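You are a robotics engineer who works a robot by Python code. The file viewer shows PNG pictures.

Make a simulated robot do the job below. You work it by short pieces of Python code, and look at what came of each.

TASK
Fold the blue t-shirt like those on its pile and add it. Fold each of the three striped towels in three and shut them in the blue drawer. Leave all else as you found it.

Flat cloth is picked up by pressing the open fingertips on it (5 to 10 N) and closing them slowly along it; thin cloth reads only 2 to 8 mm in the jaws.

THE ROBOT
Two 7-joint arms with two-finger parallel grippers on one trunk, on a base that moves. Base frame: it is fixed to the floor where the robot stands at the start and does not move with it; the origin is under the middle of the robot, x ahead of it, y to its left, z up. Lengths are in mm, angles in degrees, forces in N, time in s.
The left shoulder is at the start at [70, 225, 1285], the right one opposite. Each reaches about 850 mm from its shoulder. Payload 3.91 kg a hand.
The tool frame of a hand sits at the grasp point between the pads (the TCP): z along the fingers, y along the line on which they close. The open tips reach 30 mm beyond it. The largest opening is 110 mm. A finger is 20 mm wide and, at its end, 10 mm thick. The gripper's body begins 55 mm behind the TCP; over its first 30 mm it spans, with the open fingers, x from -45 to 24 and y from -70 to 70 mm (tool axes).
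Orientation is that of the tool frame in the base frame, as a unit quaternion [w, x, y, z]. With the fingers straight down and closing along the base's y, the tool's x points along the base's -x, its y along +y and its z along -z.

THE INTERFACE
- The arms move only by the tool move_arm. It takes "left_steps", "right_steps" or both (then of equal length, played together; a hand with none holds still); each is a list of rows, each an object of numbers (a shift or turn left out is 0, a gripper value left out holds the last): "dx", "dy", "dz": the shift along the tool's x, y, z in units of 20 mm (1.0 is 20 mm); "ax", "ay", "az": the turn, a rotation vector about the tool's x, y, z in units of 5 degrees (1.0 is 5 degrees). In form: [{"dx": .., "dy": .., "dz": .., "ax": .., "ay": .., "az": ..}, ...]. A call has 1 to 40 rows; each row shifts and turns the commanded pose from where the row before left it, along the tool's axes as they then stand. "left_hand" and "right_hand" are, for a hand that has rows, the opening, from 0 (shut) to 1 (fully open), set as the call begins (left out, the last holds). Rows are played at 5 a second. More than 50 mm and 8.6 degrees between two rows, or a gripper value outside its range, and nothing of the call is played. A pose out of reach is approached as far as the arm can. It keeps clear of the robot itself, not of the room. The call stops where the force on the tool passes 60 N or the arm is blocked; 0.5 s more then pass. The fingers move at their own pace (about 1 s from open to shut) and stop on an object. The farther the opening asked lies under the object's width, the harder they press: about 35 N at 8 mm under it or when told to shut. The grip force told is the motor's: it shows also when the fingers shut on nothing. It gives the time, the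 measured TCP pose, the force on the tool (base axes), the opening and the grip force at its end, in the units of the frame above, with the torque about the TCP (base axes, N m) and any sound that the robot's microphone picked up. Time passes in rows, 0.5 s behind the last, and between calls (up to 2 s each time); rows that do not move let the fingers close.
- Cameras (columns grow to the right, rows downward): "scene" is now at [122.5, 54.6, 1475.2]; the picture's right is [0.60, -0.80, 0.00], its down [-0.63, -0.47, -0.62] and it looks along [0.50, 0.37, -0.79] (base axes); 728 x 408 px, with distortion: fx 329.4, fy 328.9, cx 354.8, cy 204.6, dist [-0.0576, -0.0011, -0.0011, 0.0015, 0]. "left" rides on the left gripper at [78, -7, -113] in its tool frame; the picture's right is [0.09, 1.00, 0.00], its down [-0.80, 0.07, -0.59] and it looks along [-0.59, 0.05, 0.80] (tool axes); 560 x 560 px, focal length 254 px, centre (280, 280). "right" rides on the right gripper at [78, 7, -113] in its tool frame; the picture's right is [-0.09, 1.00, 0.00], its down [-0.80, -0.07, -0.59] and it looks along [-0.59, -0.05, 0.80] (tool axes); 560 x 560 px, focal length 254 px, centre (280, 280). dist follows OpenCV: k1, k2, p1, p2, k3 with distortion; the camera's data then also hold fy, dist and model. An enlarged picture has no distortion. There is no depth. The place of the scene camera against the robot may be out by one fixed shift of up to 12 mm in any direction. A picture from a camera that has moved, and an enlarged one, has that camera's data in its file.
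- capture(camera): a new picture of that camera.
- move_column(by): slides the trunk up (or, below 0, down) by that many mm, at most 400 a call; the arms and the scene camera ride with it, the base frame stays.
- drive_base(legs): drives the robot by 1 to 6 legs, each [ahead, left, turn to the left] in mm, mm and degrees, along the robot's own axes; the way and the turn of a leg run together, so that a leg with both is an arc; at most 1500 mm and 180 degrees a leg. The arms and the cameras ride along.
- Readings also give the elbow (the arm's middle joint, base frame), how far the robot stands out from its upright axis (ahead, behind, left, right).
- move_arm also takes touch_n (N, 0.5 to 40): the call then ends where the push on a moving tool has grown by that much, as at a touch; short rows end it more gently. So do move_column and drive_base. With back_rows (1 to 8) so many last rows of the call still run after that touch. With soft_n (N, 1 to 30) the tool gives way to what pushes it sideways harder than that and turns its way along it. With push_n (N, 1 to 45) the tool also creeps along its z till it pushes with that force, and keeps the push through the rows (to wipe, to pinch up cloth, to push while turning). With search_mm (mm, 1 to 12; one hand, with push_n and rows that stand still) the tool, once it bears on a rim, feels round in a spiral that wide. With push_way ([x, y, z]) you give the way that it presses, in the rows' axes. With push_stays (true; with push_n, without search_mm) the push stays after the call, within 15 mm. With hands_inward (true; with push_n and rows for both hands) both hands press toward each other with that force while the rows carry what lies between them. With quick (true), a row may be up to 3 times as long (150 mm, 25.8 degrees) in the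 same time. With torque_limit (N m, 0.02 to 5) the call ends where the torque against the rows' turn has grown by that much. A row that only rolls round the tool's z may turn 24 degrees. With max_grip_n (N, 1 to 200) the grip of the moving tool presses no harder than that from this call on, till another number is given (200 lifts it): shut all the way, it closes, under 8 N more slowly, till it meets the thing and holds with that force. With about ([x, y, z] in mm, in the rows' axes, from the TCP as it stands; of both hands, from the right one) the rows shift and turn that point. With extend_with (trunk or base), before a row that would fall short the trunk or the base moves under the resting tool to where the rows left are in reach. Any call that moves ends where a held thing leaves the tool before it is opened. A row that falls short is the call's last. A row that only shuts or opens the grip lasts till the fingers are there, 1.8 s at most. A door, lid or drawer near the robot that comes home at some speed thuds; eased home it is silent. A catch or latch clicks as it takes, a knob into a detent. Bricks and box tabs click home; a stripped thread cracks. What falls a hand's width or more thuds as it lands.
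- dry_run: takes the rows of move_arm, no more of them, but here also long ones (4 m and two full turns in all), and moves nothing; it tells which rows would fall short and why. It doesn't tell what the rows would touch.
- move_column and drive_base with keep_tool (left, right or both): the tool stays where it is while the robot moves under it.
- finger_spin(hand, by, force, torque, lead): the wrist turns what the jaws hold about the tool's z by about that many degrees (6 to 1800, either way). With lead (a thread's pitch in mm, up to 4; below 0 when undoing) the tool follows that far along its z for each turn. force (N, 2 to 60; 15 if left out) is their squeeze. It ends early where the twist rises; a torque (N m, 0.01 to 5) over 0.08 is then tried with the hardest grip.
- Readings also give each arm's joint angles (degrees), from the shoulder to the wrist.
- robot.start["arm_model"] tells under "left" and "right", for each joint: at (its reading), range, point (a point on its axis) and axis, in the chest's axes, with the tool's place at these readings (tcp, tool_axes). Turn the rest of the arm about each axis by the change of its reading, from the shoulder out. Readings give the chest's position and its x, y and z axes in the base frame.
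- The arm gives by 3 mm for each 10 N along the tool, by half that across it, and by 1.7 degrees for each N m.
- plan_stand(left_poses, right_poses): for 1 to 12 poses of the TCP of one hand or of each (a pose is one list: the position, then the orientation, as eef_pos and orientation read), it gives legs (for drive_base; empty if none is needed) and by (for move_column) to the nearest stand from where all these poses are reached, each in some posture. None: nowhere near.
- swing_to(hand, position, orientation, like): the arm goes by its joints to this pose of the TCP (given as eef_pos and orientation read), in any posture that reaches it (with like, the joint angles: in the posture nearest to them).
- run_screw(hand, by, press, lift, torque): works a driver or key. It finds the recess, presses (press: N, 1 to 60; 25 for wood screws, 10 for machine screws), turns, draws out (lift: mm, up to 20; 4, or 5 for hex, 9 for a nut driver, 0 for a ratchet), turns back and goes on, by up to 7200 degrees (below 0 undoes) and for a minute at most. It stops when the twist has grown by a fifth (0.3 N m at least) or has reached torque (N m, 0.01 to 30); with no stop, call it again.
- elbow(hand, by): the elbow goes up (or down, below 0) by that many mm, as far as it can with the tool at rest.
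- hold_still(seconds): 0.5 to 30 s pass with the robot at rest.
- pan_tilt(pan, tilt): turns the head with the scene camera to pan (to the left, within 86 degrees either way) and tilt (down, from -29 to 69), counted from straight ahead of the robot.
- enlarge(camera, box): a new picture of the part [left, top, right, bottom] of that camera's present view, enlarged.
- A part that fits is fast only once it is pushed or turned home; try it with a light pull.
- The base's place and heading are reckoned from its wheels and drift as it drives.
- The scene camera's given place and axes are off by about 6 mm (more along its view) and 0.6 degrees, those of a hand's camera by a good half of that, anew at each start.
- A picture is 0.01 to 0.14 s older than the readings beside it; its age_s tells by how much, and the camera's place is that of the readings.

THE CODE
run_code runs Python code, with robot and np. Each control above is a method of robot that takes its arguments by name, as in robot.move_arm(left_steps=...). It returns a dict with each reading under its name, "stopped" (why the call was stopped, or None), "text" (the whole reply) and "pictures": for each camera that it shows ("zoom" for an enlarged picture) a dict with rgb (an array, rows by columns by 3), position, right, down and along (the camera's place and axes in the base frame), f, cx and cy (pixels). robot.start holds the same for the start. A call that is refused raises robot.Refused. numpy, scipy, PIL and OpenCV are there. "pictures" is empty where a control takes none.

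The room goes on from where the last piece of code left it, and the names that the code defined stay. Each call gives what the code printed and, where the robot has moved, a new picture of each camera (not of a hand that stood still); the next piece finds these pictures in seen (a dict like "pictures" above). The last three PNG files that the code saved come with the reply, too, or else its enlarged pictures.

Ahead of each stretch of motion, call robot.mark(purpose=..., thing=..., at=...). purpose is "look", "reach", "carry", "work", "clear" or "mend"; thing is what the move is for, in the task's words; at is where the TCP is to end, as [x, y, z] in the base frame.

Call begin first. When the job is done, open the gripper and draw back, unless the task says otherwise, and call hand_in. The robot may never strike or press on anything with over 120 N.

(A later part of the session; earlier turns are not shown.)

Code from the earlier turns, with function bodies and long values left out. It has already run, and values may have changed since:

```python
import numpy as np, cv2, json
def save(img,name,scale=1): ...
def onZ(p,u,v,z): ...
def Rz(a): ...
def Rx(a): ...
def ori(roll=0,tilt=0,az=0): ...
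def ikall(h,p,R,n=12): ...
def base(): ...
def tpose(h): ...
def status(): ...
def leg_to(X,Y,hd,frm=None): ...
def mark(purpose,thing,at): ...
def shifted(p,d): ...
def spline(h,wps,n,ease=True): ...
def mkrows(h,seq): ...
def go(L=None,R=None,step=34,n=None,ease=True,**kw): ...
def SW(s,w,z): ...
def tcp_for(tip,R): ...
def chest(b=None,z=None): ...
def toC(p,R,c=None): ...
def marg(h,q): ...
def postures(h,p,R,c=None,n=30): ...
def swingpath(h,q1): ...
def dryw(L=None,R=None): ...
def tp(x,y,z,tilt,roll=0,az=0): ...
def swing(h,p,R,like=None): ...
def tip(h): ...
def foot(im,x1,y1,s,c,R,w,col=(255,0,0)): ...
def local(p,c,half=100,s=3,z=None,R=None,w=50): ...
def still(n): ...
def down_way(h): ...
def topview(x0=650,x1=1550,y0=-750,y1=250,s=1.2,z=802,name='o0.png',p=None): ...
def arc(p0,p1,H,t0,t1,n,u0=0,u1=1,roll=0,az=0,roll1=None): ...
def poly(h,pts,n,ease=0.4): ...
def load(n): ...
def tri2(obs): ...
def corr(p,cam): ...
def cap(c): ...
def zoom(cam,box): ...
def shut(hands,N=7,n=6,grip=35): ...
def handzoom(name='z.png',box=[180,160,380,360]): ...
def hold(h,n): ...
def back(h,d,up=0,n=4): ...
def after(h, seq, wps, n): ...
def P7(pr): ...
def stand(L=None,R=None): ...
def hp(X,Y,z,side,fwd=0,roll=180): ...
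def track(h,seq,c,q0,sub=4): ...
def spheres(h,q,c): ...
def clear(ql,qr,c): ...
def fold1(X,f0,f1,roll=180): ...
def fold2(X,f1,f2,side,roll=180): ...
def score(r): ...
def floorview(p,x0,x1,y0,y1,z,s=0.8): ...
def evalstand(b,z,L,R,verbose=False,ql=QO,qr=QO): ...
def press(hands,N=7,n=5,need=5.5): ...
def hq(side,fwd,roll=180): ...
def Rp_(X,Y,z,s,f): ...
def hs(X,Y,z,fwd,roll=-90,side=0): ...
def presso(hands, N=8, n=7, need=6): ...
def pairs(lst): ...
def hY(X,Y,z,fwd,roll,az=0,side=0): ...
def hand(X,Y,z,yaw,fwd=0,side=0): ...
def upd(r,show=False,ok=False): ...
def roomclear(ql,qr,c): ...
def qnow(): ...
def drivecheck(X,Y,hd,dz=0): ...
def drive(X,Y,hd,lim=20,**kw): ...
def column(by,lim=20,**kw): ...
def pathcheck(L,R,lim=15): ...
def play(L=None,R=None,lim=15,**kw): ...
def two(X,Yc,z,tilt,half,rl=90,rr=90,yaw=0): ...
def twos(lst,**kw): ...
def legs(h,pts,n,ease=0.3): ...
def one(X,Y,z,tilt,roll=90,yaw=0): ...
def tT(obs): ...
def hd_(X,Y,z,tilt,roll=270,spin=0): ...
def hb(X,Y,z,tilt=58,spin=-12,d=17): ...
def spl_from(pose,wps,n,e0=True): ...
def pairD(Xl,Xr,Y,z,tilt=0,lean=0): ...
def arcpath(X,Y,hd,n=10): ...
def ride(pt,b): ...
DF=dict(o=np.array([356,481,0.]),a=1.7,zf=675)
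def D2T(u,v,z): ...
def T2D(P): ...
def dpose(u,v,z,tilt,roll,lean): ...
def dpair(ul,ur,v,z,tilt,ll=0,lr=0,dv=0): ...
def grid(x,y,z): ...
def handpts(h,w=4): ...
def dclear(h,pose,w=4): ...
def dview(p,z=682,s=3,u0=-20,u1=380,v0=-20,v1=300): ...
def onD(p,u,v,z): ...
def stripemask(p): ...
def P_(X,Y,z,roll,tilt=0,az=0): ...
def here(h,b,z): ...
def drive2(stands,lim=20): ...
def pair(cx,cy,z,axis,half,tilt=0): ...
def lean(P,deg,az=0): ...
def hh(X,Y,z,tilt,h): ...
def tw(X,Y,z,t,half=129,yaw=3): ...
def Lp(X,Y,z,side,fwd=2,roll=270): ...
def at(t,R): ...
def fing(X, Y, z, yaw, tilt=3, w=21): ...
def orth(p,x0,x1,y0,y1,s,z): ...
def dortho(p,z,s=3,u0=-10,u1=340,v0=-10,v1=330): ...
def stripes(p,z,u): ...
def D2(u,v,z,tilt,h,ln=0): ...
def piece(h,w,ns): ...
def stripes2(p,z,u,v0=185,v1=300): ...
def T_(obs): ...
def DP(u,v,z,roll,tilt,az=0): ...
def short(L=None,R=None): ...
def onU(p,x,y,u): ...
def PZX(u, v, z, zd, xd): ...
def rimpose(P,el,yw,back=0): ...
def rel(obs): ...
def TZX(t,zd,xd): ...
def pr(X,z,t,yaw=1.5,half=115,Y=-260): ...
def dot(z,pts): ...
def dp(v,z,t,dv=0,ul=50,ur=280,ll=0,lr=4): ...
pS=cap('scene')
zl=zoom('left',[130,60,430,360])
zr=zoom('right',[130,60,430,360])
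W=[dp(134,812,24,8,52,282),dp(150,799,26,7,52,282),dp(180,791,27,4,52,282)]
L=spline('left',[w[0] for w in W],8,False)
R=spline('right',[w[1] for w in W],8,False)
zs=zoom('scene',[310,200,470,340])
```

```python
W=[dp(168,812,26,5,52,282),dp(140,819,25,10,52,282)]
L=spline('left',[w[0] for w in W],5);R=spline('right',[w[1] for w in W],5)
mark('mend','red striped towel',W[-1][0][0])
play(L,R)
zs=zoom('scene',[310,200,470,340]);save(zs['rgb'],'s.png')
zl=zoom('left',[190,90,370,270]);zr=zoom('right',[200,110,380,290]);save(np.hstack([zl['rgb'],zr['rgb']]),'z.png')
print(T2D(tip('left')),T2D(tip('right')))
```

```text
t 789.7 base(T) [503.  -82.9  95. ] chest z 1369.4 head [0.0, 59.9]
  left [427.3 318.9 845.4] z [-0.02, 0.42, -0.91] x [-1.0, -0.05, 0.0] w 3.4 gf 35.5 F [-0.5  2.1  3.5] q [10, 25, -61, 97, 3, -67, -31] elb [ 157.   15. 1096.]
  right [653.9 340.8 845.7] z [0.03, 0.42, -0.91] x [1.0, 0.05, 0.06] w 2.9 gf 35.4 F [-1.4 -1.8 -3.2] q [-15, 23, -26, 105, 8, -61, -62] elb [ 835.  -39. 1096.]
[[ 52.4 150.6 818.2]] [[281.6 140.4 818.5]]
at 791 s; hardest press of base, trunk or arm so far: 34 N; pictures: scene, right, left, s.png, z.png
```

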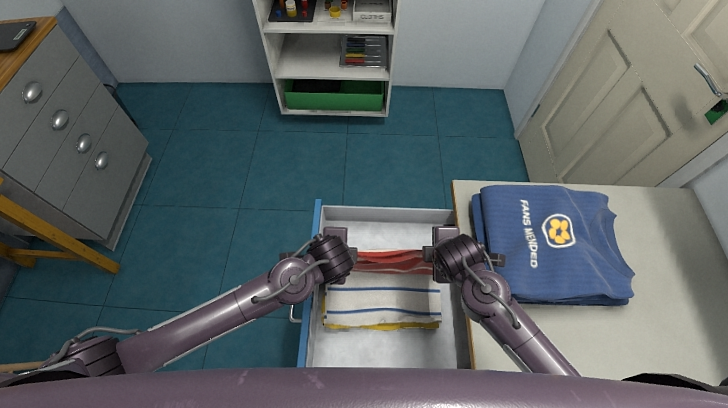

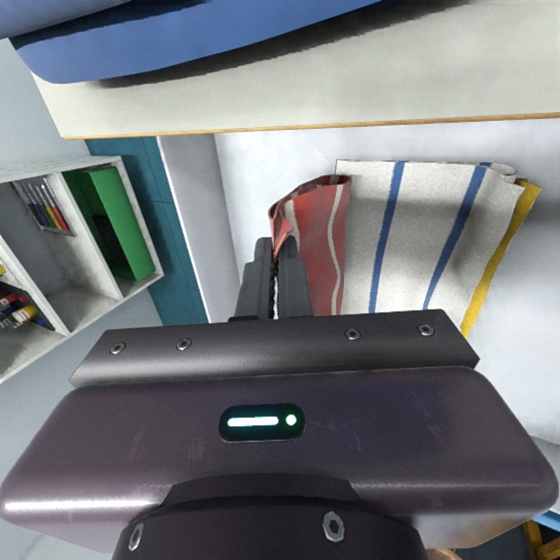

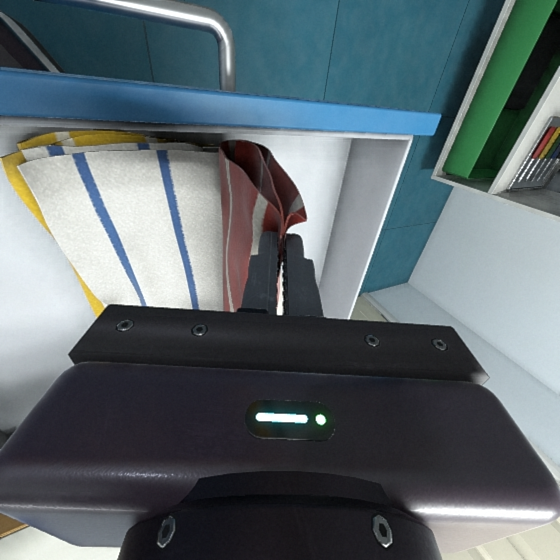

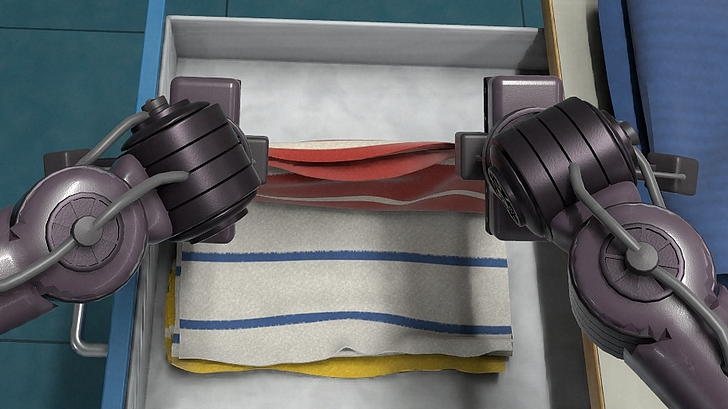

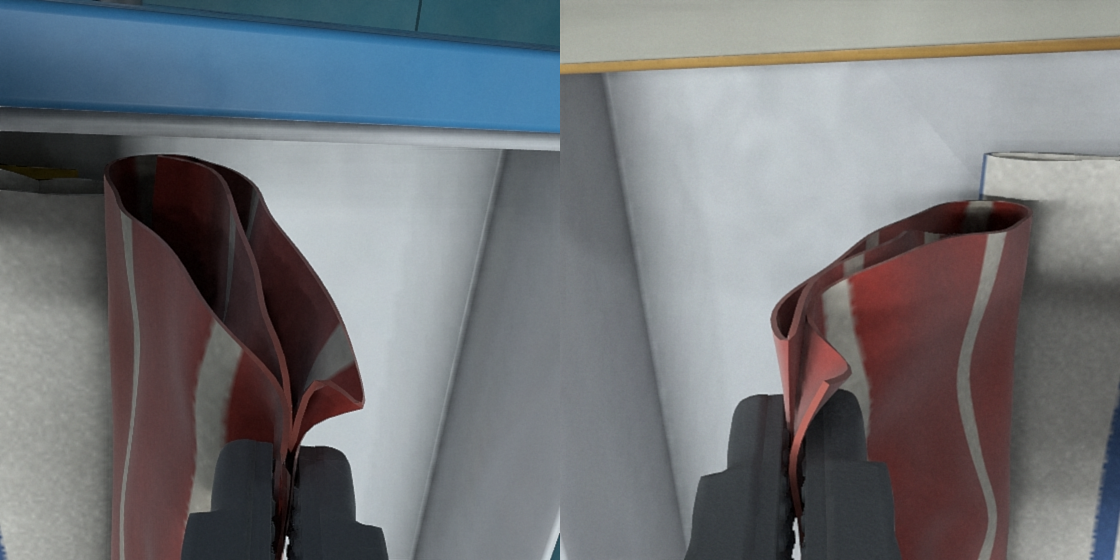

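```python
W=[dp(143,810,25,8,52,282),dp(162,804,26,6,52,282),dp(192,797,27,3,52,282),dp(226,778,29,0,52,282)]
L=spline('left',[w[0] for w in W],9,False);R=spline('right',[w[1] for w in W],9,False)
print(short(L,R),[dclear('left',p) for p in L[::2]],[dclear('right',p) for p in R[::2]])
mark('carry','red striped towel',W[-1][0][0])
play(L,R)
zs=zoom('scene',[310,200,470,340]);save(zs['rgb'],'s.png')
zl=zoom('left',[190,90,390,290]);zr=zoom('right',[170,110,370,310]);save(np.hstack([zl['rgb'],zr['rgb']]),'z.png')
print(T2D(tip('left')),T2D(tip('right')))
```

```text
OK [{}, {}, {}, {}, {}] [{}, {}, {}, {}, {}]
t 793.4 base(T) [503.  -82.9  95. ] chest z 1369.9 head [0.0, 59.9]
  left [430.  241.9 804.3] z [-0.02, 0.49, -0.87] x [-1.0, -0.05, -0.0] w 3.4 gf 34.8 F [-0.1  1.2  3.4] q [14, 30, -86, 96, 27, -61, -30] elb [ 133.   22. 1109.]
  right [659.2 252.5 803.6] z [0.04, 0.49, -0.87] x [1.0, 0.05, 0.07] w 2.9 gf 35.5 F [-0.2 -0.7 -1. ] q [-24, 31, -39, 105, 28, -47, -64] elb [ 871.  -74. 1123.]
[[ 51.4 225.7 778.1]] [[282.5 226.8 777.5]]
at 794 s; hardest press of base, trunk or arm so far: 34 N; pictures: scene, right, left, s.png, z.png
```

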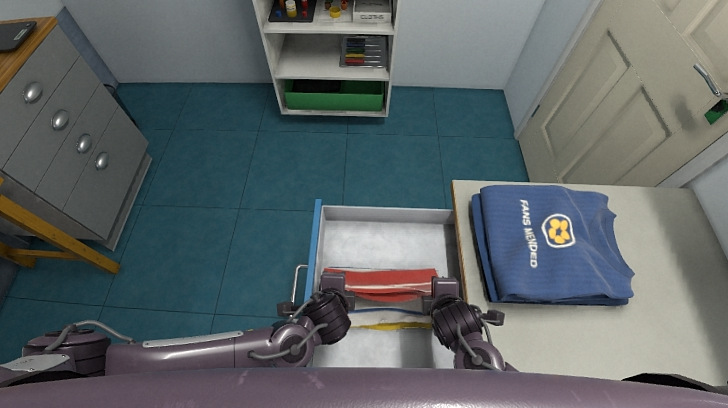

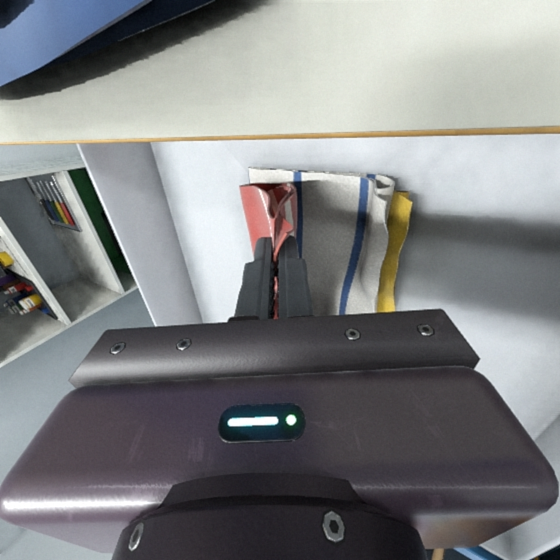

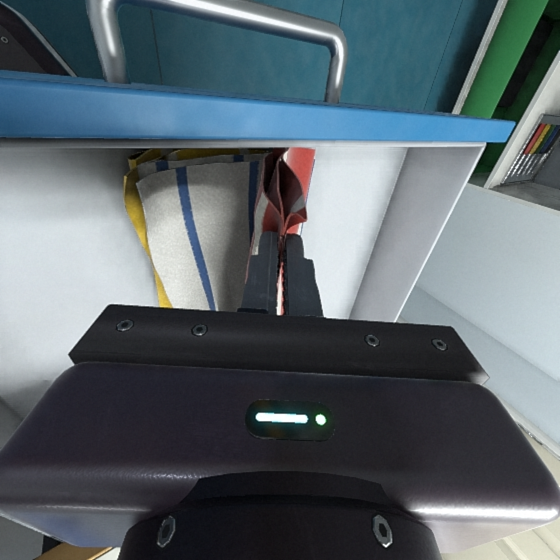

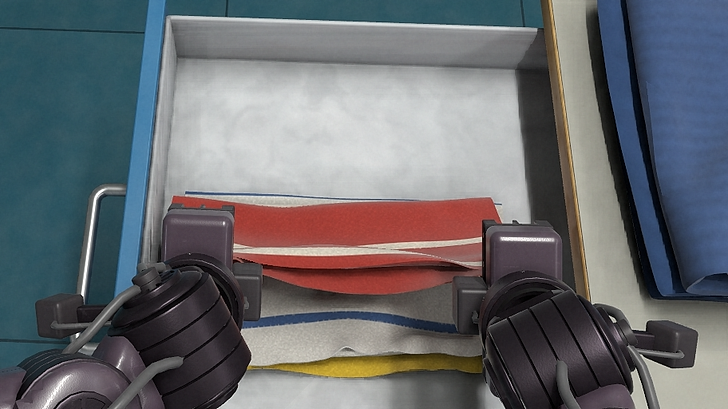

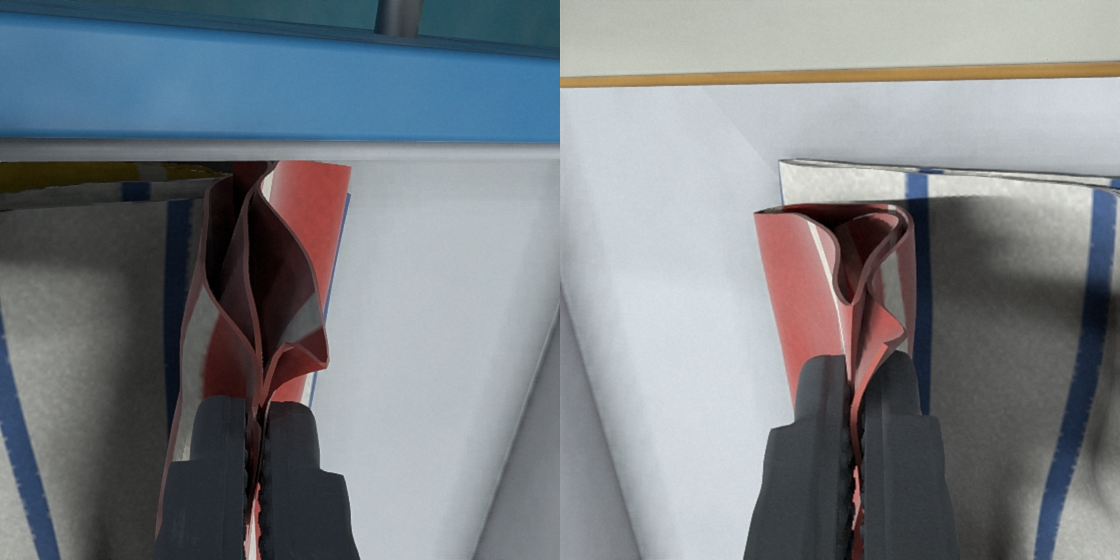

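```python
W=[dp(251,752,30,0,54,284),dp(268,723,31,0,55,285)]
L=spline('left',[w[0] for w in W],5,False);R=spline('right',[w[1] for w in W],5,False)
print(short(L,R),[dclear('left',p) for p in L[::2]],[dclear('right',p) for p in R[::2]])
mark('carry','red striped towel',W[-1][0][0])
play(L,R)
zs=zoom('scene',[310,220,470,360]);save(zs['rgb'],'s.png')
zl=zoom('left',[180,90,420,330]);zr=zoom('right',[140,100,380,340]);save(np.hstack([zl['rgb'],zr['rgb']]),'z.png')
print(T2D(tip('left')),T2D(tip('right')))
```

```text
OK [{}, {'front': 32}, {'front': 31, 'floor': 37}] [{}, {}, {'table': 32, 'floor': 36}]
t 795.0 base(T) [503.  -82.9  95. ] chest z 1369.9 head [0.0, 59.9]
  left [436.9 199.  748.9] z [-0.03, 0.51, -0.86] x [-1.0, -0.05, 0.0] w 3.4 gf 35.3 F [-0.7  2.3  1.2] q [13, 25, -95, 85, 36, -55, -29] elb [ 159.   17. 1096.]
  right [663.8 211.2 749.3] z [0.04, 0.52, -0.85] x [1.0, 0.05, 0.07] w 2.9 gf 35.2 F [-0.5 -0.6 -2. ] q [-26, 29, -43, 94, 31, -35, -62] elb [ 861.  -84. 1120.]
[[ 55.8 268.1 723.1]] [[285.1 267.4 723.7]]
at 795 s; hardest press of base, trunk or arm so far: 34 N; pictures: scene, right, left, s.png, z.png
```

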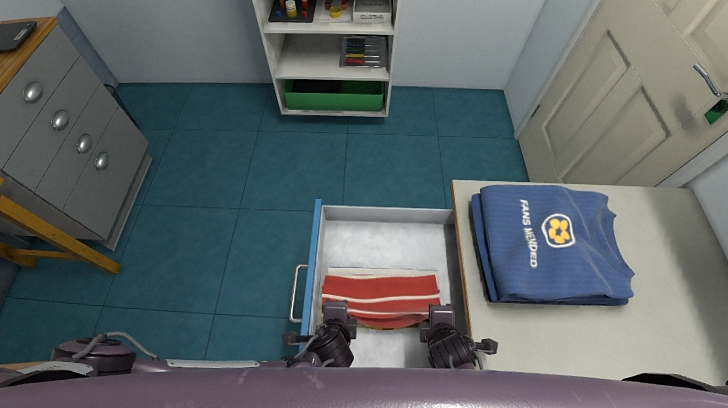

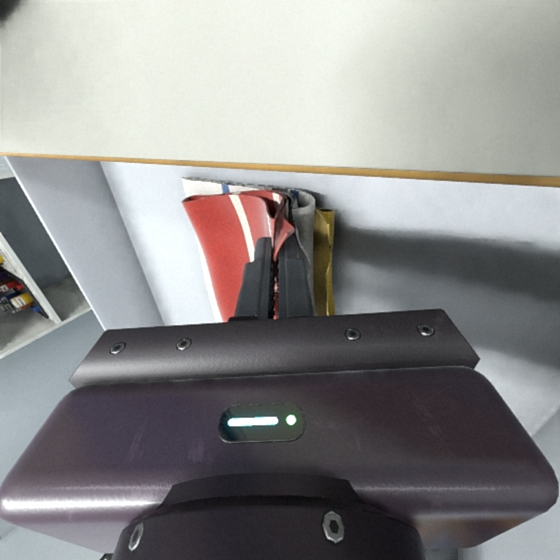

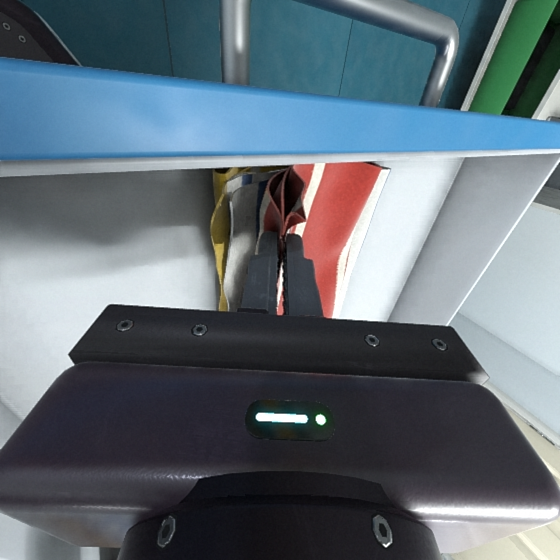

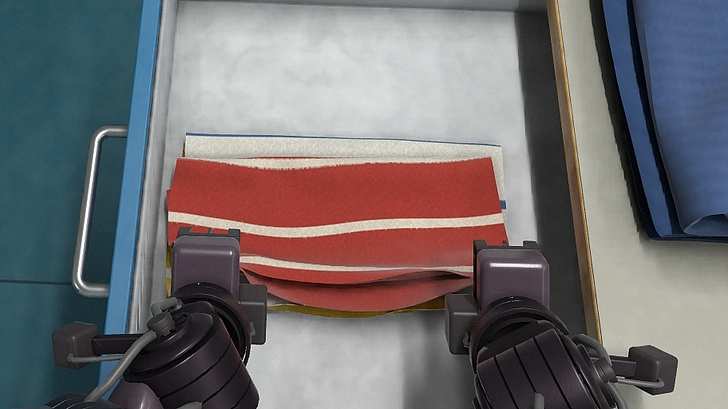

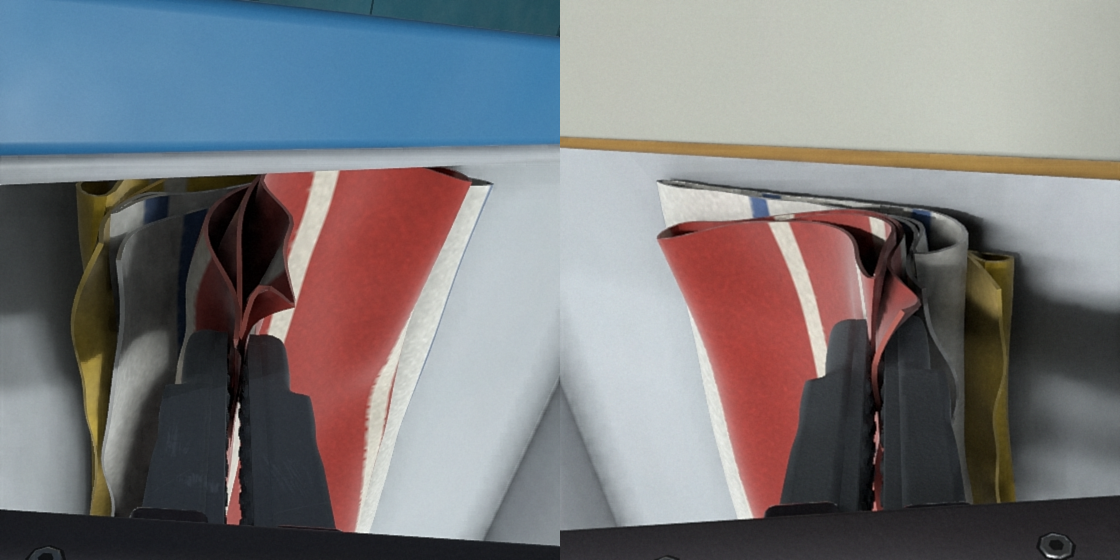

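```python
a0,b0=dp(268,720,31,0,55,285)
W=[dp(304,719,31,0,55,285),dp(324,750,31,0,55,285),dp(325,850,28,0,55,285)]
L=[a0]*4+spl_from(a0,[W[0][0]],4)+spl_from(W[0][0],[w[0] for w in W[1:]],6)
R=[b0]*4+spl_from(b0,[W[0][1]],4)+spl_from(W[0][1],[w[1] for w in W[1:]],6)
print(short(L,R));print([dclear('left',p,21) for p in L[3::2]]);print([dclear('right',p,21) for p in R[3::2]])
```

```text
OK
[{'front': 31, 'floor': 29}, {'front': 31, 'floor': 29}, {'front': 31, 'near': 26, 'floor': 28}, {'front': 35, 'near': 30}, {}, {}]
[{'table': 29, 'floor': 29}, {'table': 28, 'floor': 28}, {'table': 28, 'near': 24, 'floor': 28}, {'near': 27}, {}, {}]
at 795 s; hardest press of base, trunk or arm so far: 34 N; pictures: scene
```

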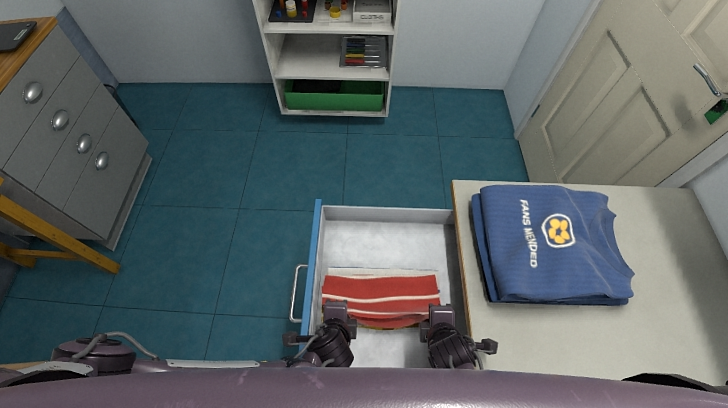

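```python
mark('clear','red striped towel',W[-1][0][0])
play(L,R,lg=0.19,rg=0.19)
zs=zoom('scene',[310,230,470,370]);save(zs['rgb'],'s.png')
zl=zoom('left',[180,90,460,370]);zr=zoom('right',[100,90,380,370]);save(np.hstack([zl['rgb'],zr['rgb']]),'z.png')
save(dview(zs,700,2.5,-20,360,100,360),'c.png')
```

```text
t 799.0 base(T) [503.  -82.9  95. ] chest z 1368.9 head [0.0, 59.9]
  left [437.8 144.3 875.9] z [-0.03, 0.47, -0.88] x [-1.0, -0.05, 0.0] w 20.6 gf 0.0 F [-0.6  1.9  2.3] q [24, 26, -117, 111, 82, -74, -60] elb [ 145.   60. 1114.]
  right [667.4 155.3 876.6] z [0.04, 0.47, -0.88] x [1.0, 0.05, 0.07] w 20.8 gf 0.1 F [-1.5 -1.4 -2.9] q [-39, 40, -45, 125, 50, -47, -77] elb [ 914. -118. 1175.]
at 799 s; hardest press of base, trunk or arm so far: 34 N; pictures: scene, right, left, s.png, z.png, c.png
```

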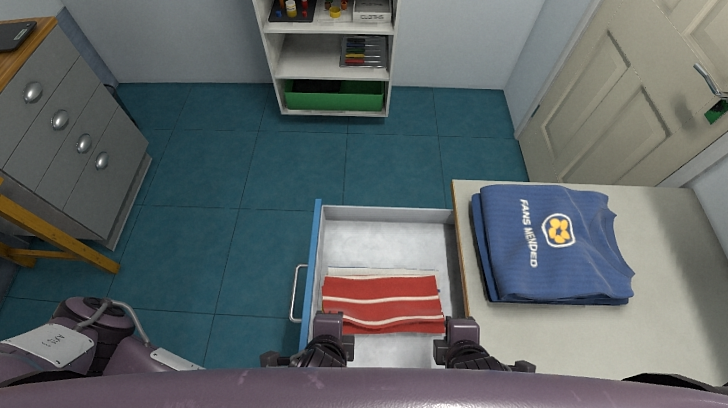

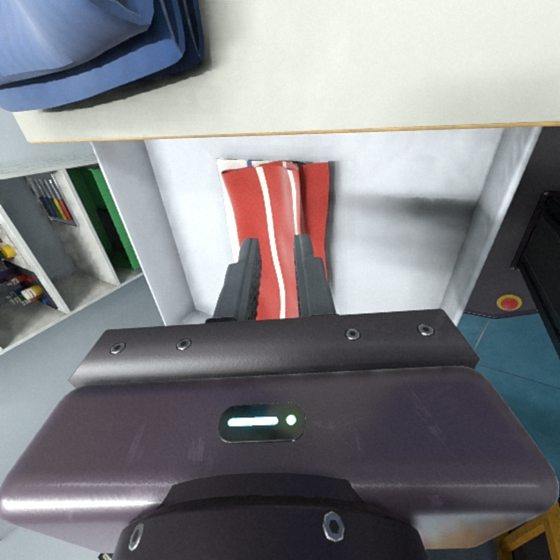

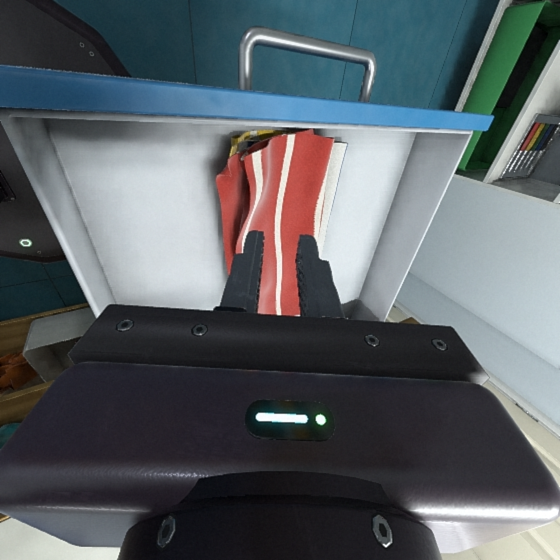

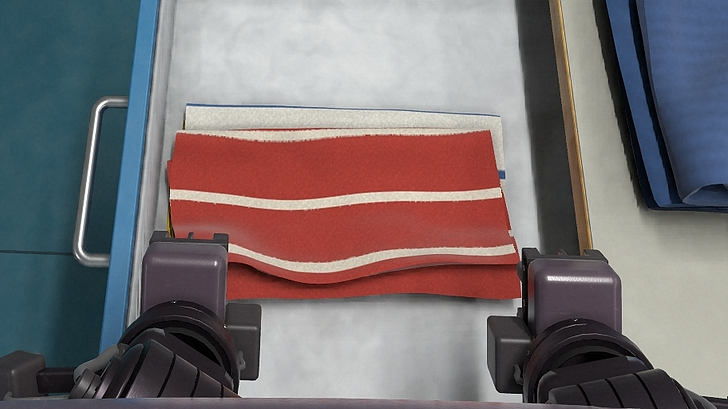

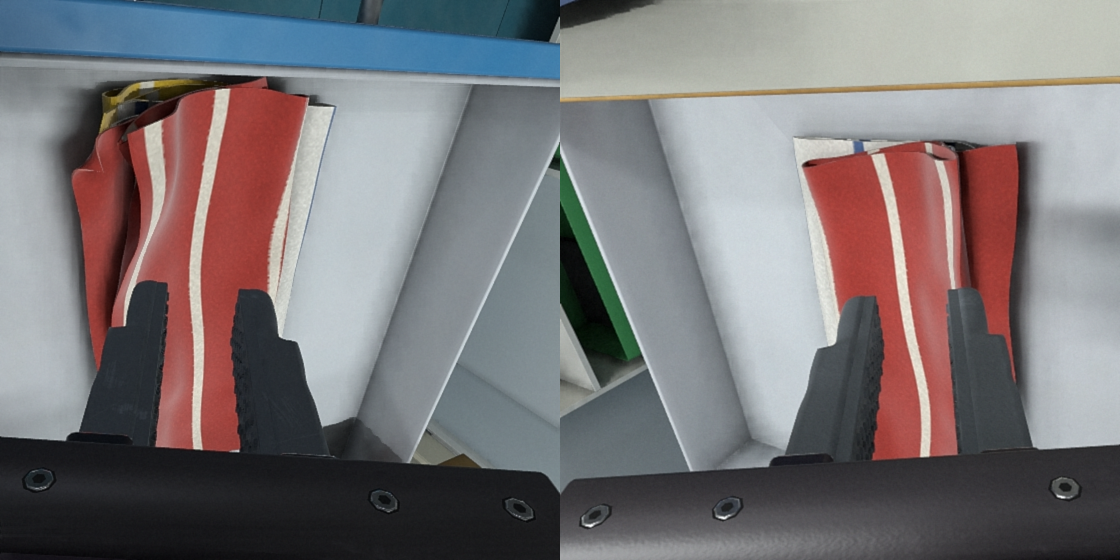

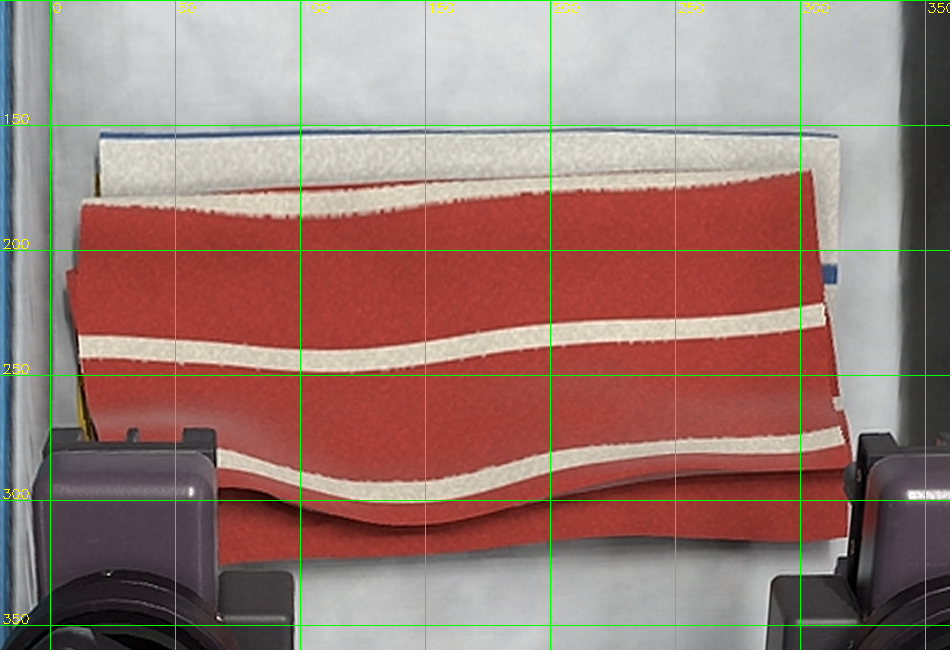

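```python
zr2=zoom('right',[260,130,350,220]);zl2=zoom('left',[200,110,300,210])
zs2=zoom('scene',[400,300,460,345])
save(np.hstack([zl2['rgb'],zr2['rgb']]),'z.png');save(zs2['rgb'],'s.png')
print(T_([(zr,400,160),(zs,519,262)]),T_([(zr,457,144),(zs,521,298)]),T_([(zr,243,162),(zs,491,130)]),T_([(zr,234,138),(zs,501,117)]))
```

```text
([311.8, 290.9, 738.0], [2.4, 2.4]) ([315.9, 314.3, 719.2], [4.1, 4.1]) ([303.4, 172.3, 714.8], [1.4, 1.4]) ([315.8, 156.1, 702.1], [0.1, 0.1])
at 799 s; hardest press of base, trunk or arm so far: 34 N; pictures: z.png, s.png
```

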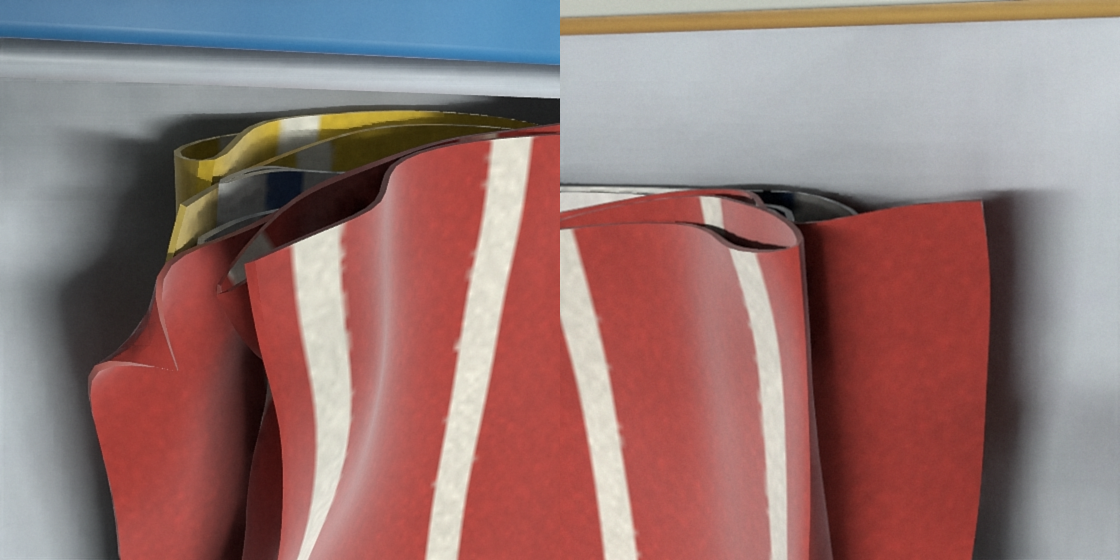

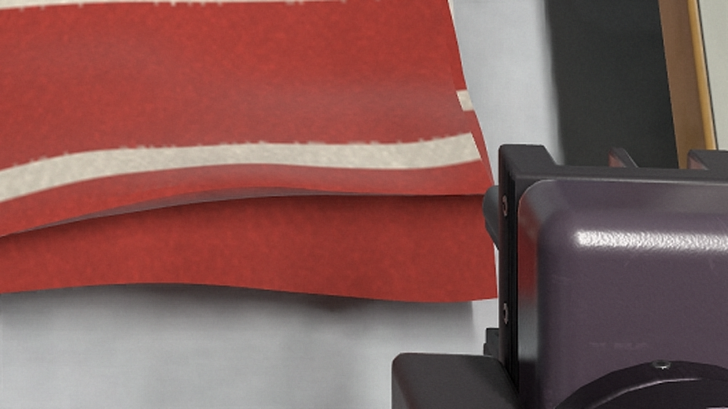

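```python
W=[dp(290,790,28,0,53,287),dp(262,742,28,0,52,288),dp(264,718,28,0,52,288),dp(280,707,28,0,52,288),dp(300,706,28,0,52,288),dp(314,735,28,0,52,288),dp(322,850,26,0,55,285)]
L=piece('left',[w[0] for w in W],[2,2,2,2,2,2,4]) if False else None
for w in W: print(dclear('left',w[0],0),dclear('right',w[1],0))
```

```text
{} {}
{'front': 29} {'table': 39}
{'front': 28, 'floor': 33} {'table': 31, 'floor': 33}
{'front': 28, 'floor': 22} {'table': 20, 'floor': 22}
{'front': 28, 'near': 29, 'floor': 21} {'table': 19, 'near': 29, 'floor': 21}
{'front': 28, 'near': 30} {'table': 39, 'near': 29}
{} {}
at 799 s; hardest press of base, trunk or arm so far: 34 N; pictures: none, as the robot has not moved
```

```python
def dq(v,z,t=28): return dp(v,z,t,0,52,288,0,7)
W=[dq(285,790),dq(260,742),dq(262,718),dq(278,706),dq(298,705),dq(312,735),dq(322,860,26)]
ns=[3,2,2,2,2,2,4]
L=piece('left',[w[0] for w in W],ns);R=piece('right',[w[1] for w in W],ns)
print(short(L,R),dclear('right',W[4][1],0))
mark('work','red striped towel',W[4][0][0])
r=play(L,R,lg=0.02,rg=0.02);print(r['stopped'])
zs=zoom('scene',[310,230,470,370]);save(zs['rgb'],'s.png')
zl=zoom('left',[180,90,460,370]);zr=zoom('right',[100,90,380,370]);save(np.hstack([zl['rgb'],zr['rgb']]),'z.png')
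save(dview(zs,700,2.5,-20,360,100,360),'c.png')
```

```text
OK {'table': 22, 'near': 29, 'floor': 19}
t 803.4 base(T) [503.  -82.9  95. ] chest z 1369.0 head [0.0, 59.9]
  left [436.  147.2 886.7] z [-0.02, 0.44, -0.9] x [-1.0, -0.05, -0.0] w 3.1 gf 0.0 F [-1.3  2.   2.4] q [23, 28, -113, 114, 80, -76, -61] elb [ 137.   55. 1116.]
  right [667.8 160.  886.5] z [0.09, 0.44, -0.89] x [0.99, 0.06, 0.12] w 1.6 gf 0.1 F [-1.4 -1.1 -3.4] q [-37, 36, -47, 126, 58, -51, -88] elb [ 899. -118. 1162.]
None
at 803 s; hardest press of base, trunk or arm so far: 34 N; pictures: scene, right, left, s.png, z.png, c.png
```

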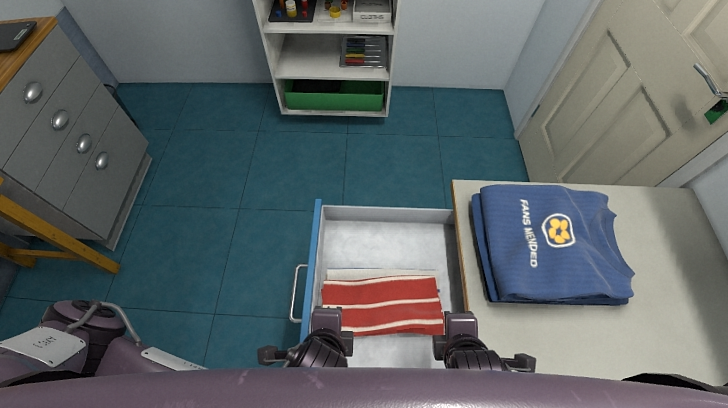

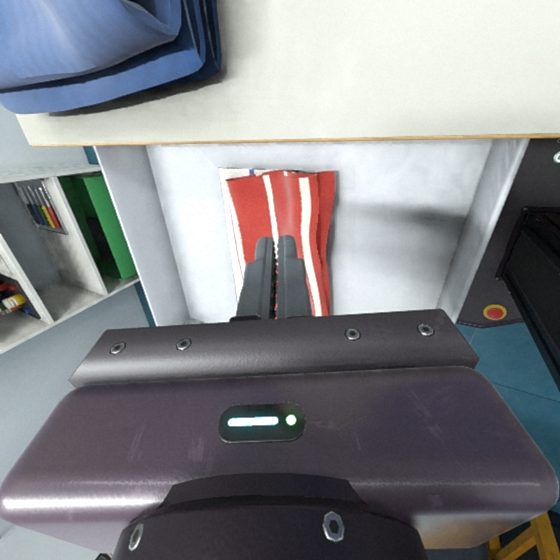

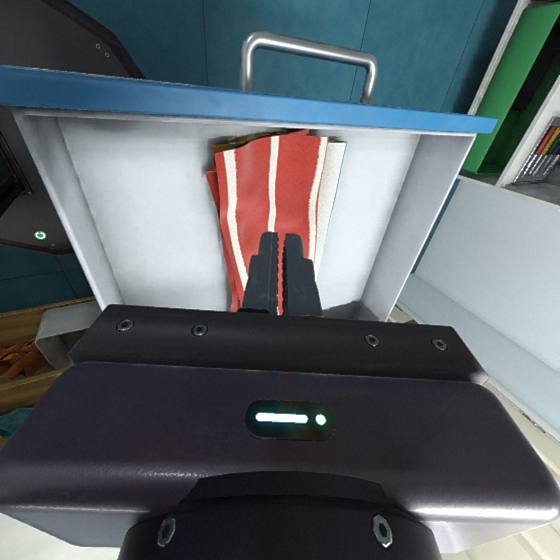

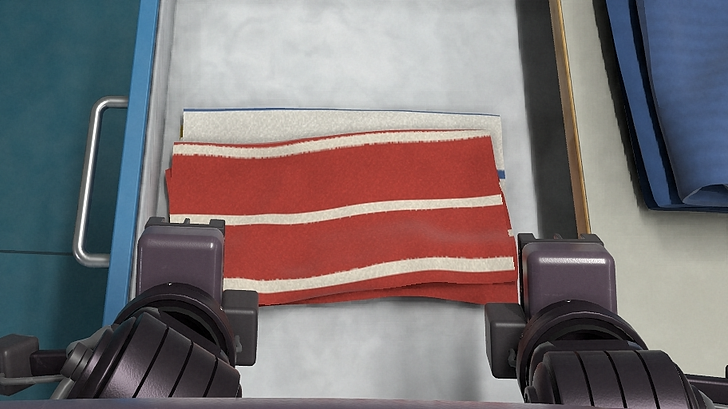

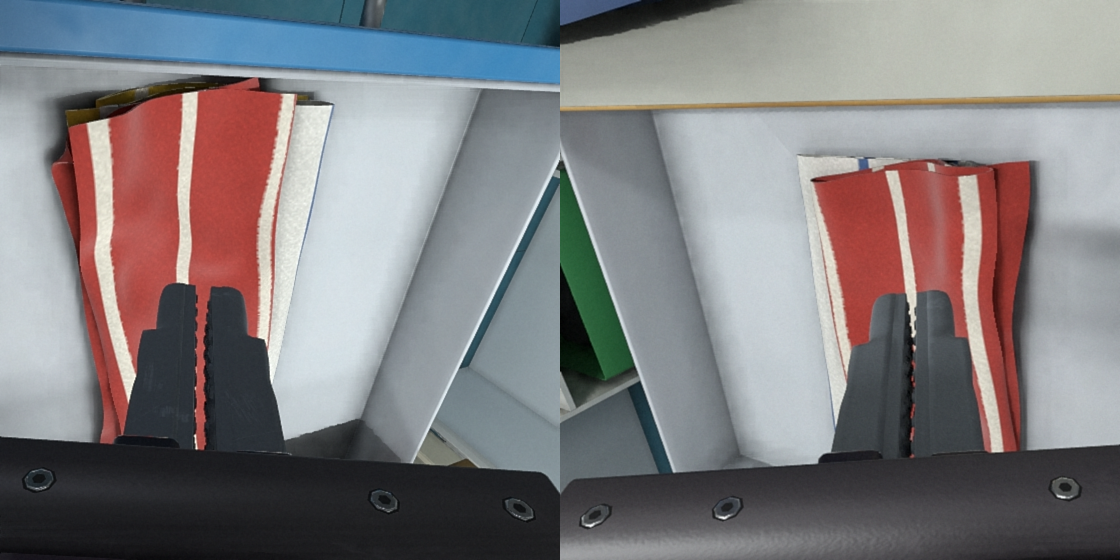

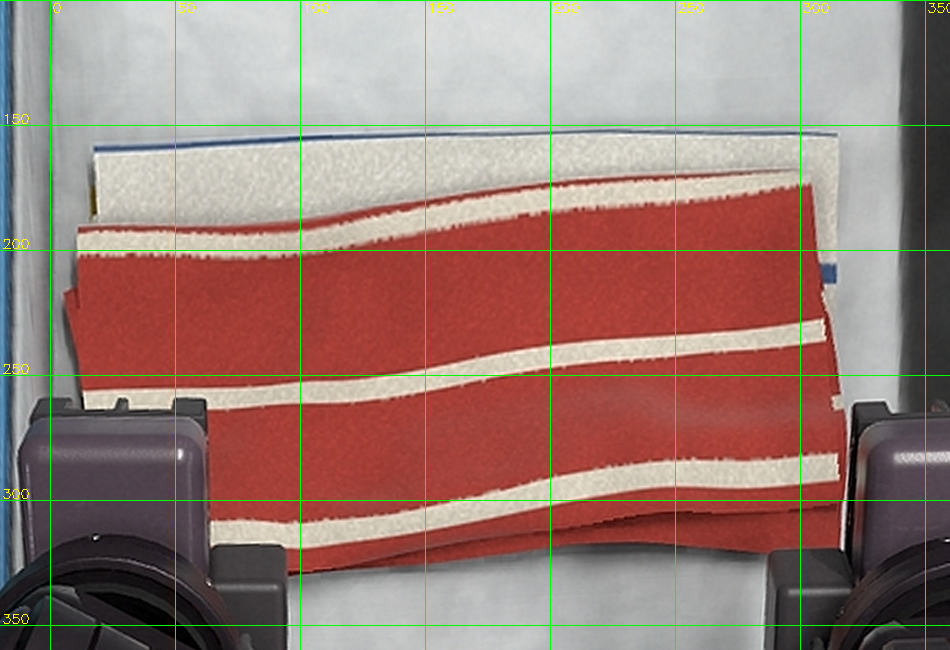

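```python
zh=zoom('left',[220,10,400,190]);zs3=zoom('scene',[270,250,350,330]);pR=cap('right')
save(zh['rgb'],'a.png');save(zs3['rgb'],'b.png')
save(np.hstack([dview(zh,711,3,-100,10,110,330),dview(zs3,711,3,-100,10,110,330)]),'c.png')
print(zs3['rgb'].shape)
```

```text
(409, 728, 3)
at 803 s; hardest press of base, trunk or arm so far: 34 N; pictures: a.png, b.png, c.png
```

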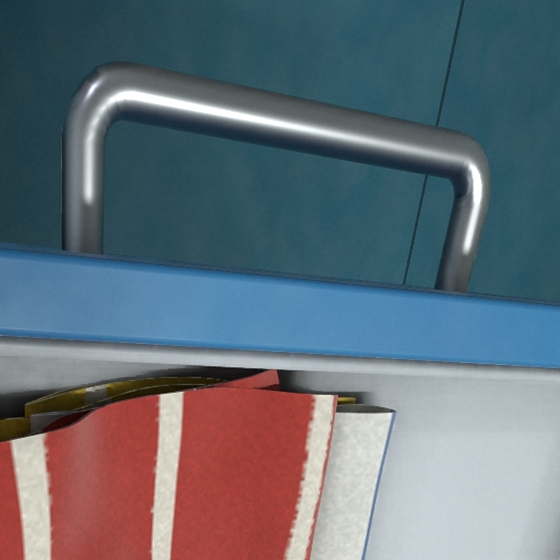

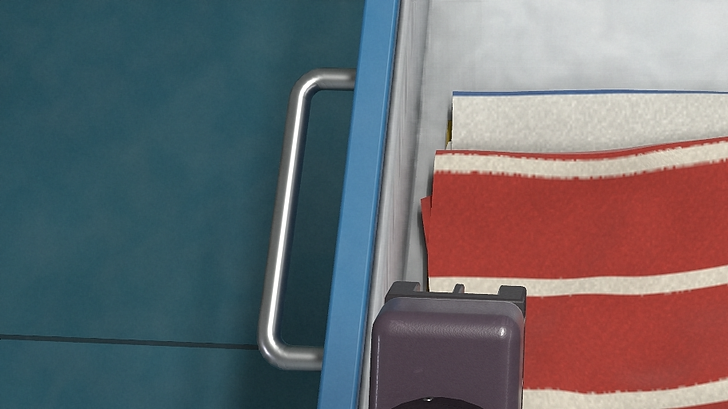

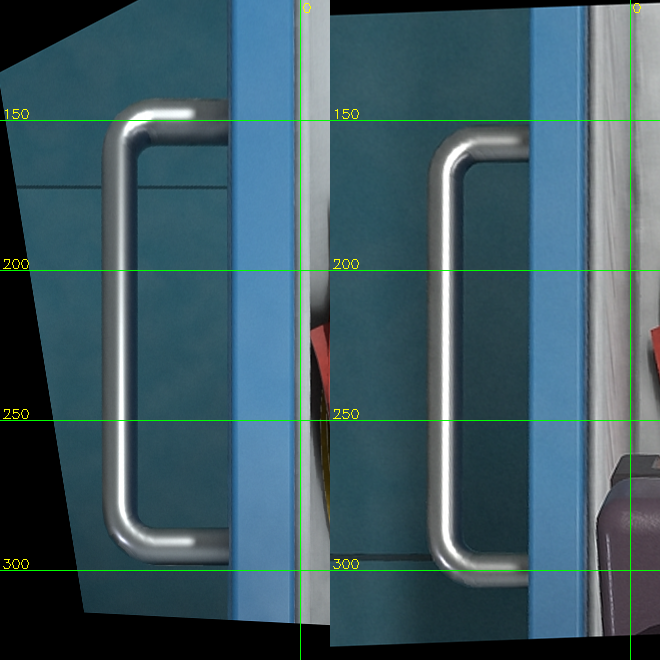

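```python
def pf(u,v,z,t,az=0):
    R=Rz(DF['a']+az)@ori(0,t);return (tcp_for(D2T(u,v,z),R),R)
print(pf(0,0,0,55)[1].round(2), tpose('left')[1].round(2))
Rr=Rz(95)@ori(90,18);restR=(tcp_for([745,150,1010],Rr),Rr)
for az in (0,15,25):
  for t in (45,55):
    Wl=[pf(-20,290,850,20,az+35),pf(-75,240,790,t-8,az+8),pf(-62,222,738,t,az),pf(-40,222,733,t,az)]
    L=spline('left',Wl,12);R=spline('right',[restR],12)
    L2=spl_from(L[-1],[pf(350,222,733,t,az)],16)
    s=short(L+L2,R+[R[-1]]*16)
    ql,qr=qnow();a=track('left',(L+L2)[::2]+[L2[-1]],chest(),ql,1)
    print(az,t,s,np.round(a[6][0]),np.round(a[-1][0]))
```

```text
[[-0.6 -0.1  0.8]
 [-0.   1.   0. ]
 [-0.8  0.  -0.6]] [[-1.  -0.1 -0. ]
 [-0.1  0.9  0.4]
 [-0.   0.4 -0.9]]
0 45 left hand would fall short: row 28 (row 28: the arm would meet the robot's body; short by 17.0 mm and 0.0 degrees; the last pose is in reach with the trunk moved by -50.0 [  6.  21. -15.  56. -69. -14. -30.] [ 21. -18. -46.  27. -34. -14. -22.]
0 55 left hand would fall short: row 28 (row 28: the arm would meet the robot's body; short by 17.0 mm and 0.0 degrees; the last pose is in reach with the trunk moved by -50.0 [ 15.  20. -19.  37. -74.  -1. -39.] [ 30. -19. -76.  14. -29.  19.   2.]
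15 45 right hand would fall short: row 7, 8, 9, 10, 11, 12, 13, 14, 15, 16, 17, 18, 19, 20, 21, 22, 23, 24, 25, 26, 27, 28 (row 7: joint 4 at its end (1 is at the shoulder); sh [ -5.  23. -14.  69. -57. -10. -19.] [ 10. -13. -49.  42. -19. -17. -14.]
15 55 left hand would fall short: row 28 (row 28: the arm would meet the robot's body; short by 9.0 mm and 0.0 degrees; another posture of the arm reaches the last pose; with e [ -0.  25. -20.  58. -59.   7. -22.] [ 12. -13. -47.  36. -23.  -1. -17.]
25 45 left hand would fall short: row 28 (row 28: the arm would meet the robot's body; short by 9.0 mm and 0.0 degrees; another posture of the arm reaches the last pose; with e [-12.  24. -15.  75. -47.  -9. -12.] [  6. -13. -51.  47.  -8. -16. -11.]
25 55 left hand would fall short: row 28 (row 28: the arm would meet the robot's body; short by 9.0 mm and 0.0 degrees; the last pose is in reach with the trunk moved by -50.0  [ -8.  27. -20.  67. -47.   9. -14.] [  5. -12. -48.  42. -12.  -1. -13.]
at 803 s; hardest press of base, trunk or arm so far: 34 N; pictures: scene
```

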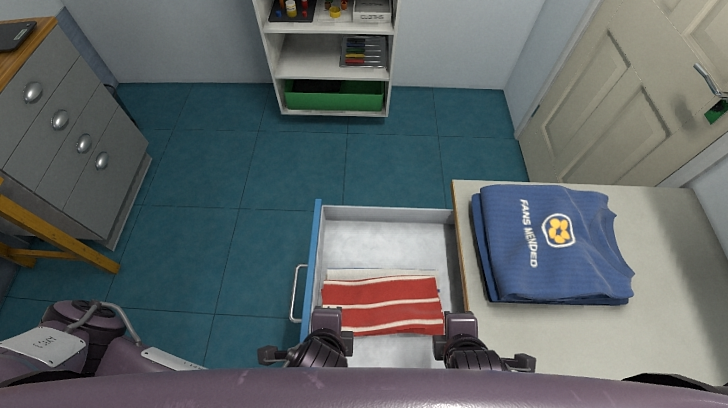

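```python
Rr=Rz(95)@ori(90,22);restR=(tcp_for([770,215,985],Rr),Rr)
R=spline('right',[restR],12);print('R',short(None,R))
for v,z in ((222,735),(222,750),(120,735),(325,735)):
 for az,t in ((0,45),(15,45),(25,50),(35,55),(15,38)):
    Wl=[pf(-20,290,850,20,az+35),pf(-75,(v+260)/2,800,t-8,az+8),pf(-62,v,z+8,t,az),pf(-40,v,z,t,az)]
    L=spline('left',Wl,14);R=spline('right',[restR],14)
    L2=spl_from(L[-1],[pf(358,v,z,t,az)],18)
    print(v,z,az,t,short(L+L2,R+[R[-1]]*18)[:135])
```

```text
R right hand would fall short: row 8, 9, 10, 11, 12 (row 8: joint 4 at its end (1 is at the shoulder); short by 6.0 mm and 0.0 degrees; the last pose is in reach with the t
222 735 0 45 left hand would fall short: row 31, 32 (row 31: the arm would meet the robot's body; short by 9.0 mm and 0.0 degrees; the last pose is 
222 735 15 45 left hand would fall short: row 32 (row 32: the arm would meet the robot's body; short by 8.0 mm and 0.0 degrees; the last pose is in r
222 735 25 50 left hand would fall short: row 32 (row 32: the arm would meet the robot's body; short by 8.0 mm and 0.0 degrees; the last pose is in r
222 735 35 55 left hand would fall short: row 31, 32 (row 31: the arm would meet the robot's body; short by 9.0 mm and 0.0 degrees; the last pose is 
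222 735 15 38 left hand would fall short: row 32 (row 32: the arm would meet the robot's body; short by 15.0 mm and 0.0 degrees; the last pose is in 
222 750 0 45 left hand would fall short: row 32 (row 32: the arm would meet the robot's body; short by 8.0 mm and 0.0 degrees; another posture of th
222 750 15 45 right hand would fall short: row 10, 11, 12, 13, 14, 15, 16, 17, 18, 19, 20, 21, 22, 23, 24, 25, 26, 27, 28, 29, 30, 31, 32 (row 10: jo
222 750 25 50 right hand would fall short: row 10, 11, 12, 13, 14, 15, 16, 17, 18, 19, 20, 21, 22, 23, 24, 25, 26, 27, 28, 29, 30, 31, 32 (row 10: jo
222 750 35 55 left hand would fall short: row 32 (row 32: the arm would meet the robot's body; short by 7.0 mm and 0.0 degrees; the last pose is in r
222 750 15 38 right hand would fall short: row 10, 11, 12, 13, 14, 15, 16, 17, 18, 19, 20, 21, 22, 23, 24, 25, 26, 27, 28, 29, 30, 31, 32 (row 10: jo
120 735 0 45 left hand would fall short: row 27, 28, 29, 30, 31, 32 (row 27: the arm would meet the robot's body; short by 6.0 mm and 0.0 degrees; t
120 735 15 45 left hand would fall short: row 29, 30, 31, 32 (row 29: the arm would meet the robot's body; short by 11.0 mm and 0.0 degrees; the last
120 735 25 50 left hand would fall short: row 30, 31, 32 (row 30: the arm would meet the robot's body; short by 20.0 mm and 0.0 degrees; the last pos
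120 735 35 55 left hand would fall short: row 29, 30, 31, 32 (row 29: the arm would meet the robot's body; short by 11.0 mm and 0.0 degrees; the last
120 735 15 38 left hand would fall short: row 29, 30, 31, 32 (row 29: the arm would meet the robot's body; short by 11.0 mm and 0.0 degrees; the last
325 735 0 45 right hand would fall short: row 10, 11, 13 (row 10: joint 4 at its end (1 is at the shoulder); short by 13.0 mm and 1.0 degrees; the l
325 735 15 45 right hand would fall short: row 10, 11, 12, 13, 14, 15, 16, 17, 18, 19, 20, 21, 22, 23, 24, 25, 26, 27, 28, 29, 30, 31, 32 (row 10: jo
325 735 25 50 right hand would fall short: row 10, 11, 12, 13, 14, 15, 16, 17, 18, 19, 20, 21, 22, 23, 24, 25, 26, 27, 28, 29, 30, 31, 32 (row 10: jo
325 735 35 55 right hand would fall short: row 10, 11, 12, 13, 14, 15, 16, 17, 18, 19, 20, 21, 22, 23, 24, 25, 26, 27, 28, 29, 30, 31, 32 (row 10: jo
325 735 15 38 right hand would fall short: row 10, 11, 12, 13, 14, 15, 16, 17, 18, 19, 20, 21, 22, 23, 24, 25, 26, 27, 28, 29, 30, 31, 32 (row 10: jo
at 803 s; hardest press of base, trunk or arm so far: 34 N; pictures: scene
```

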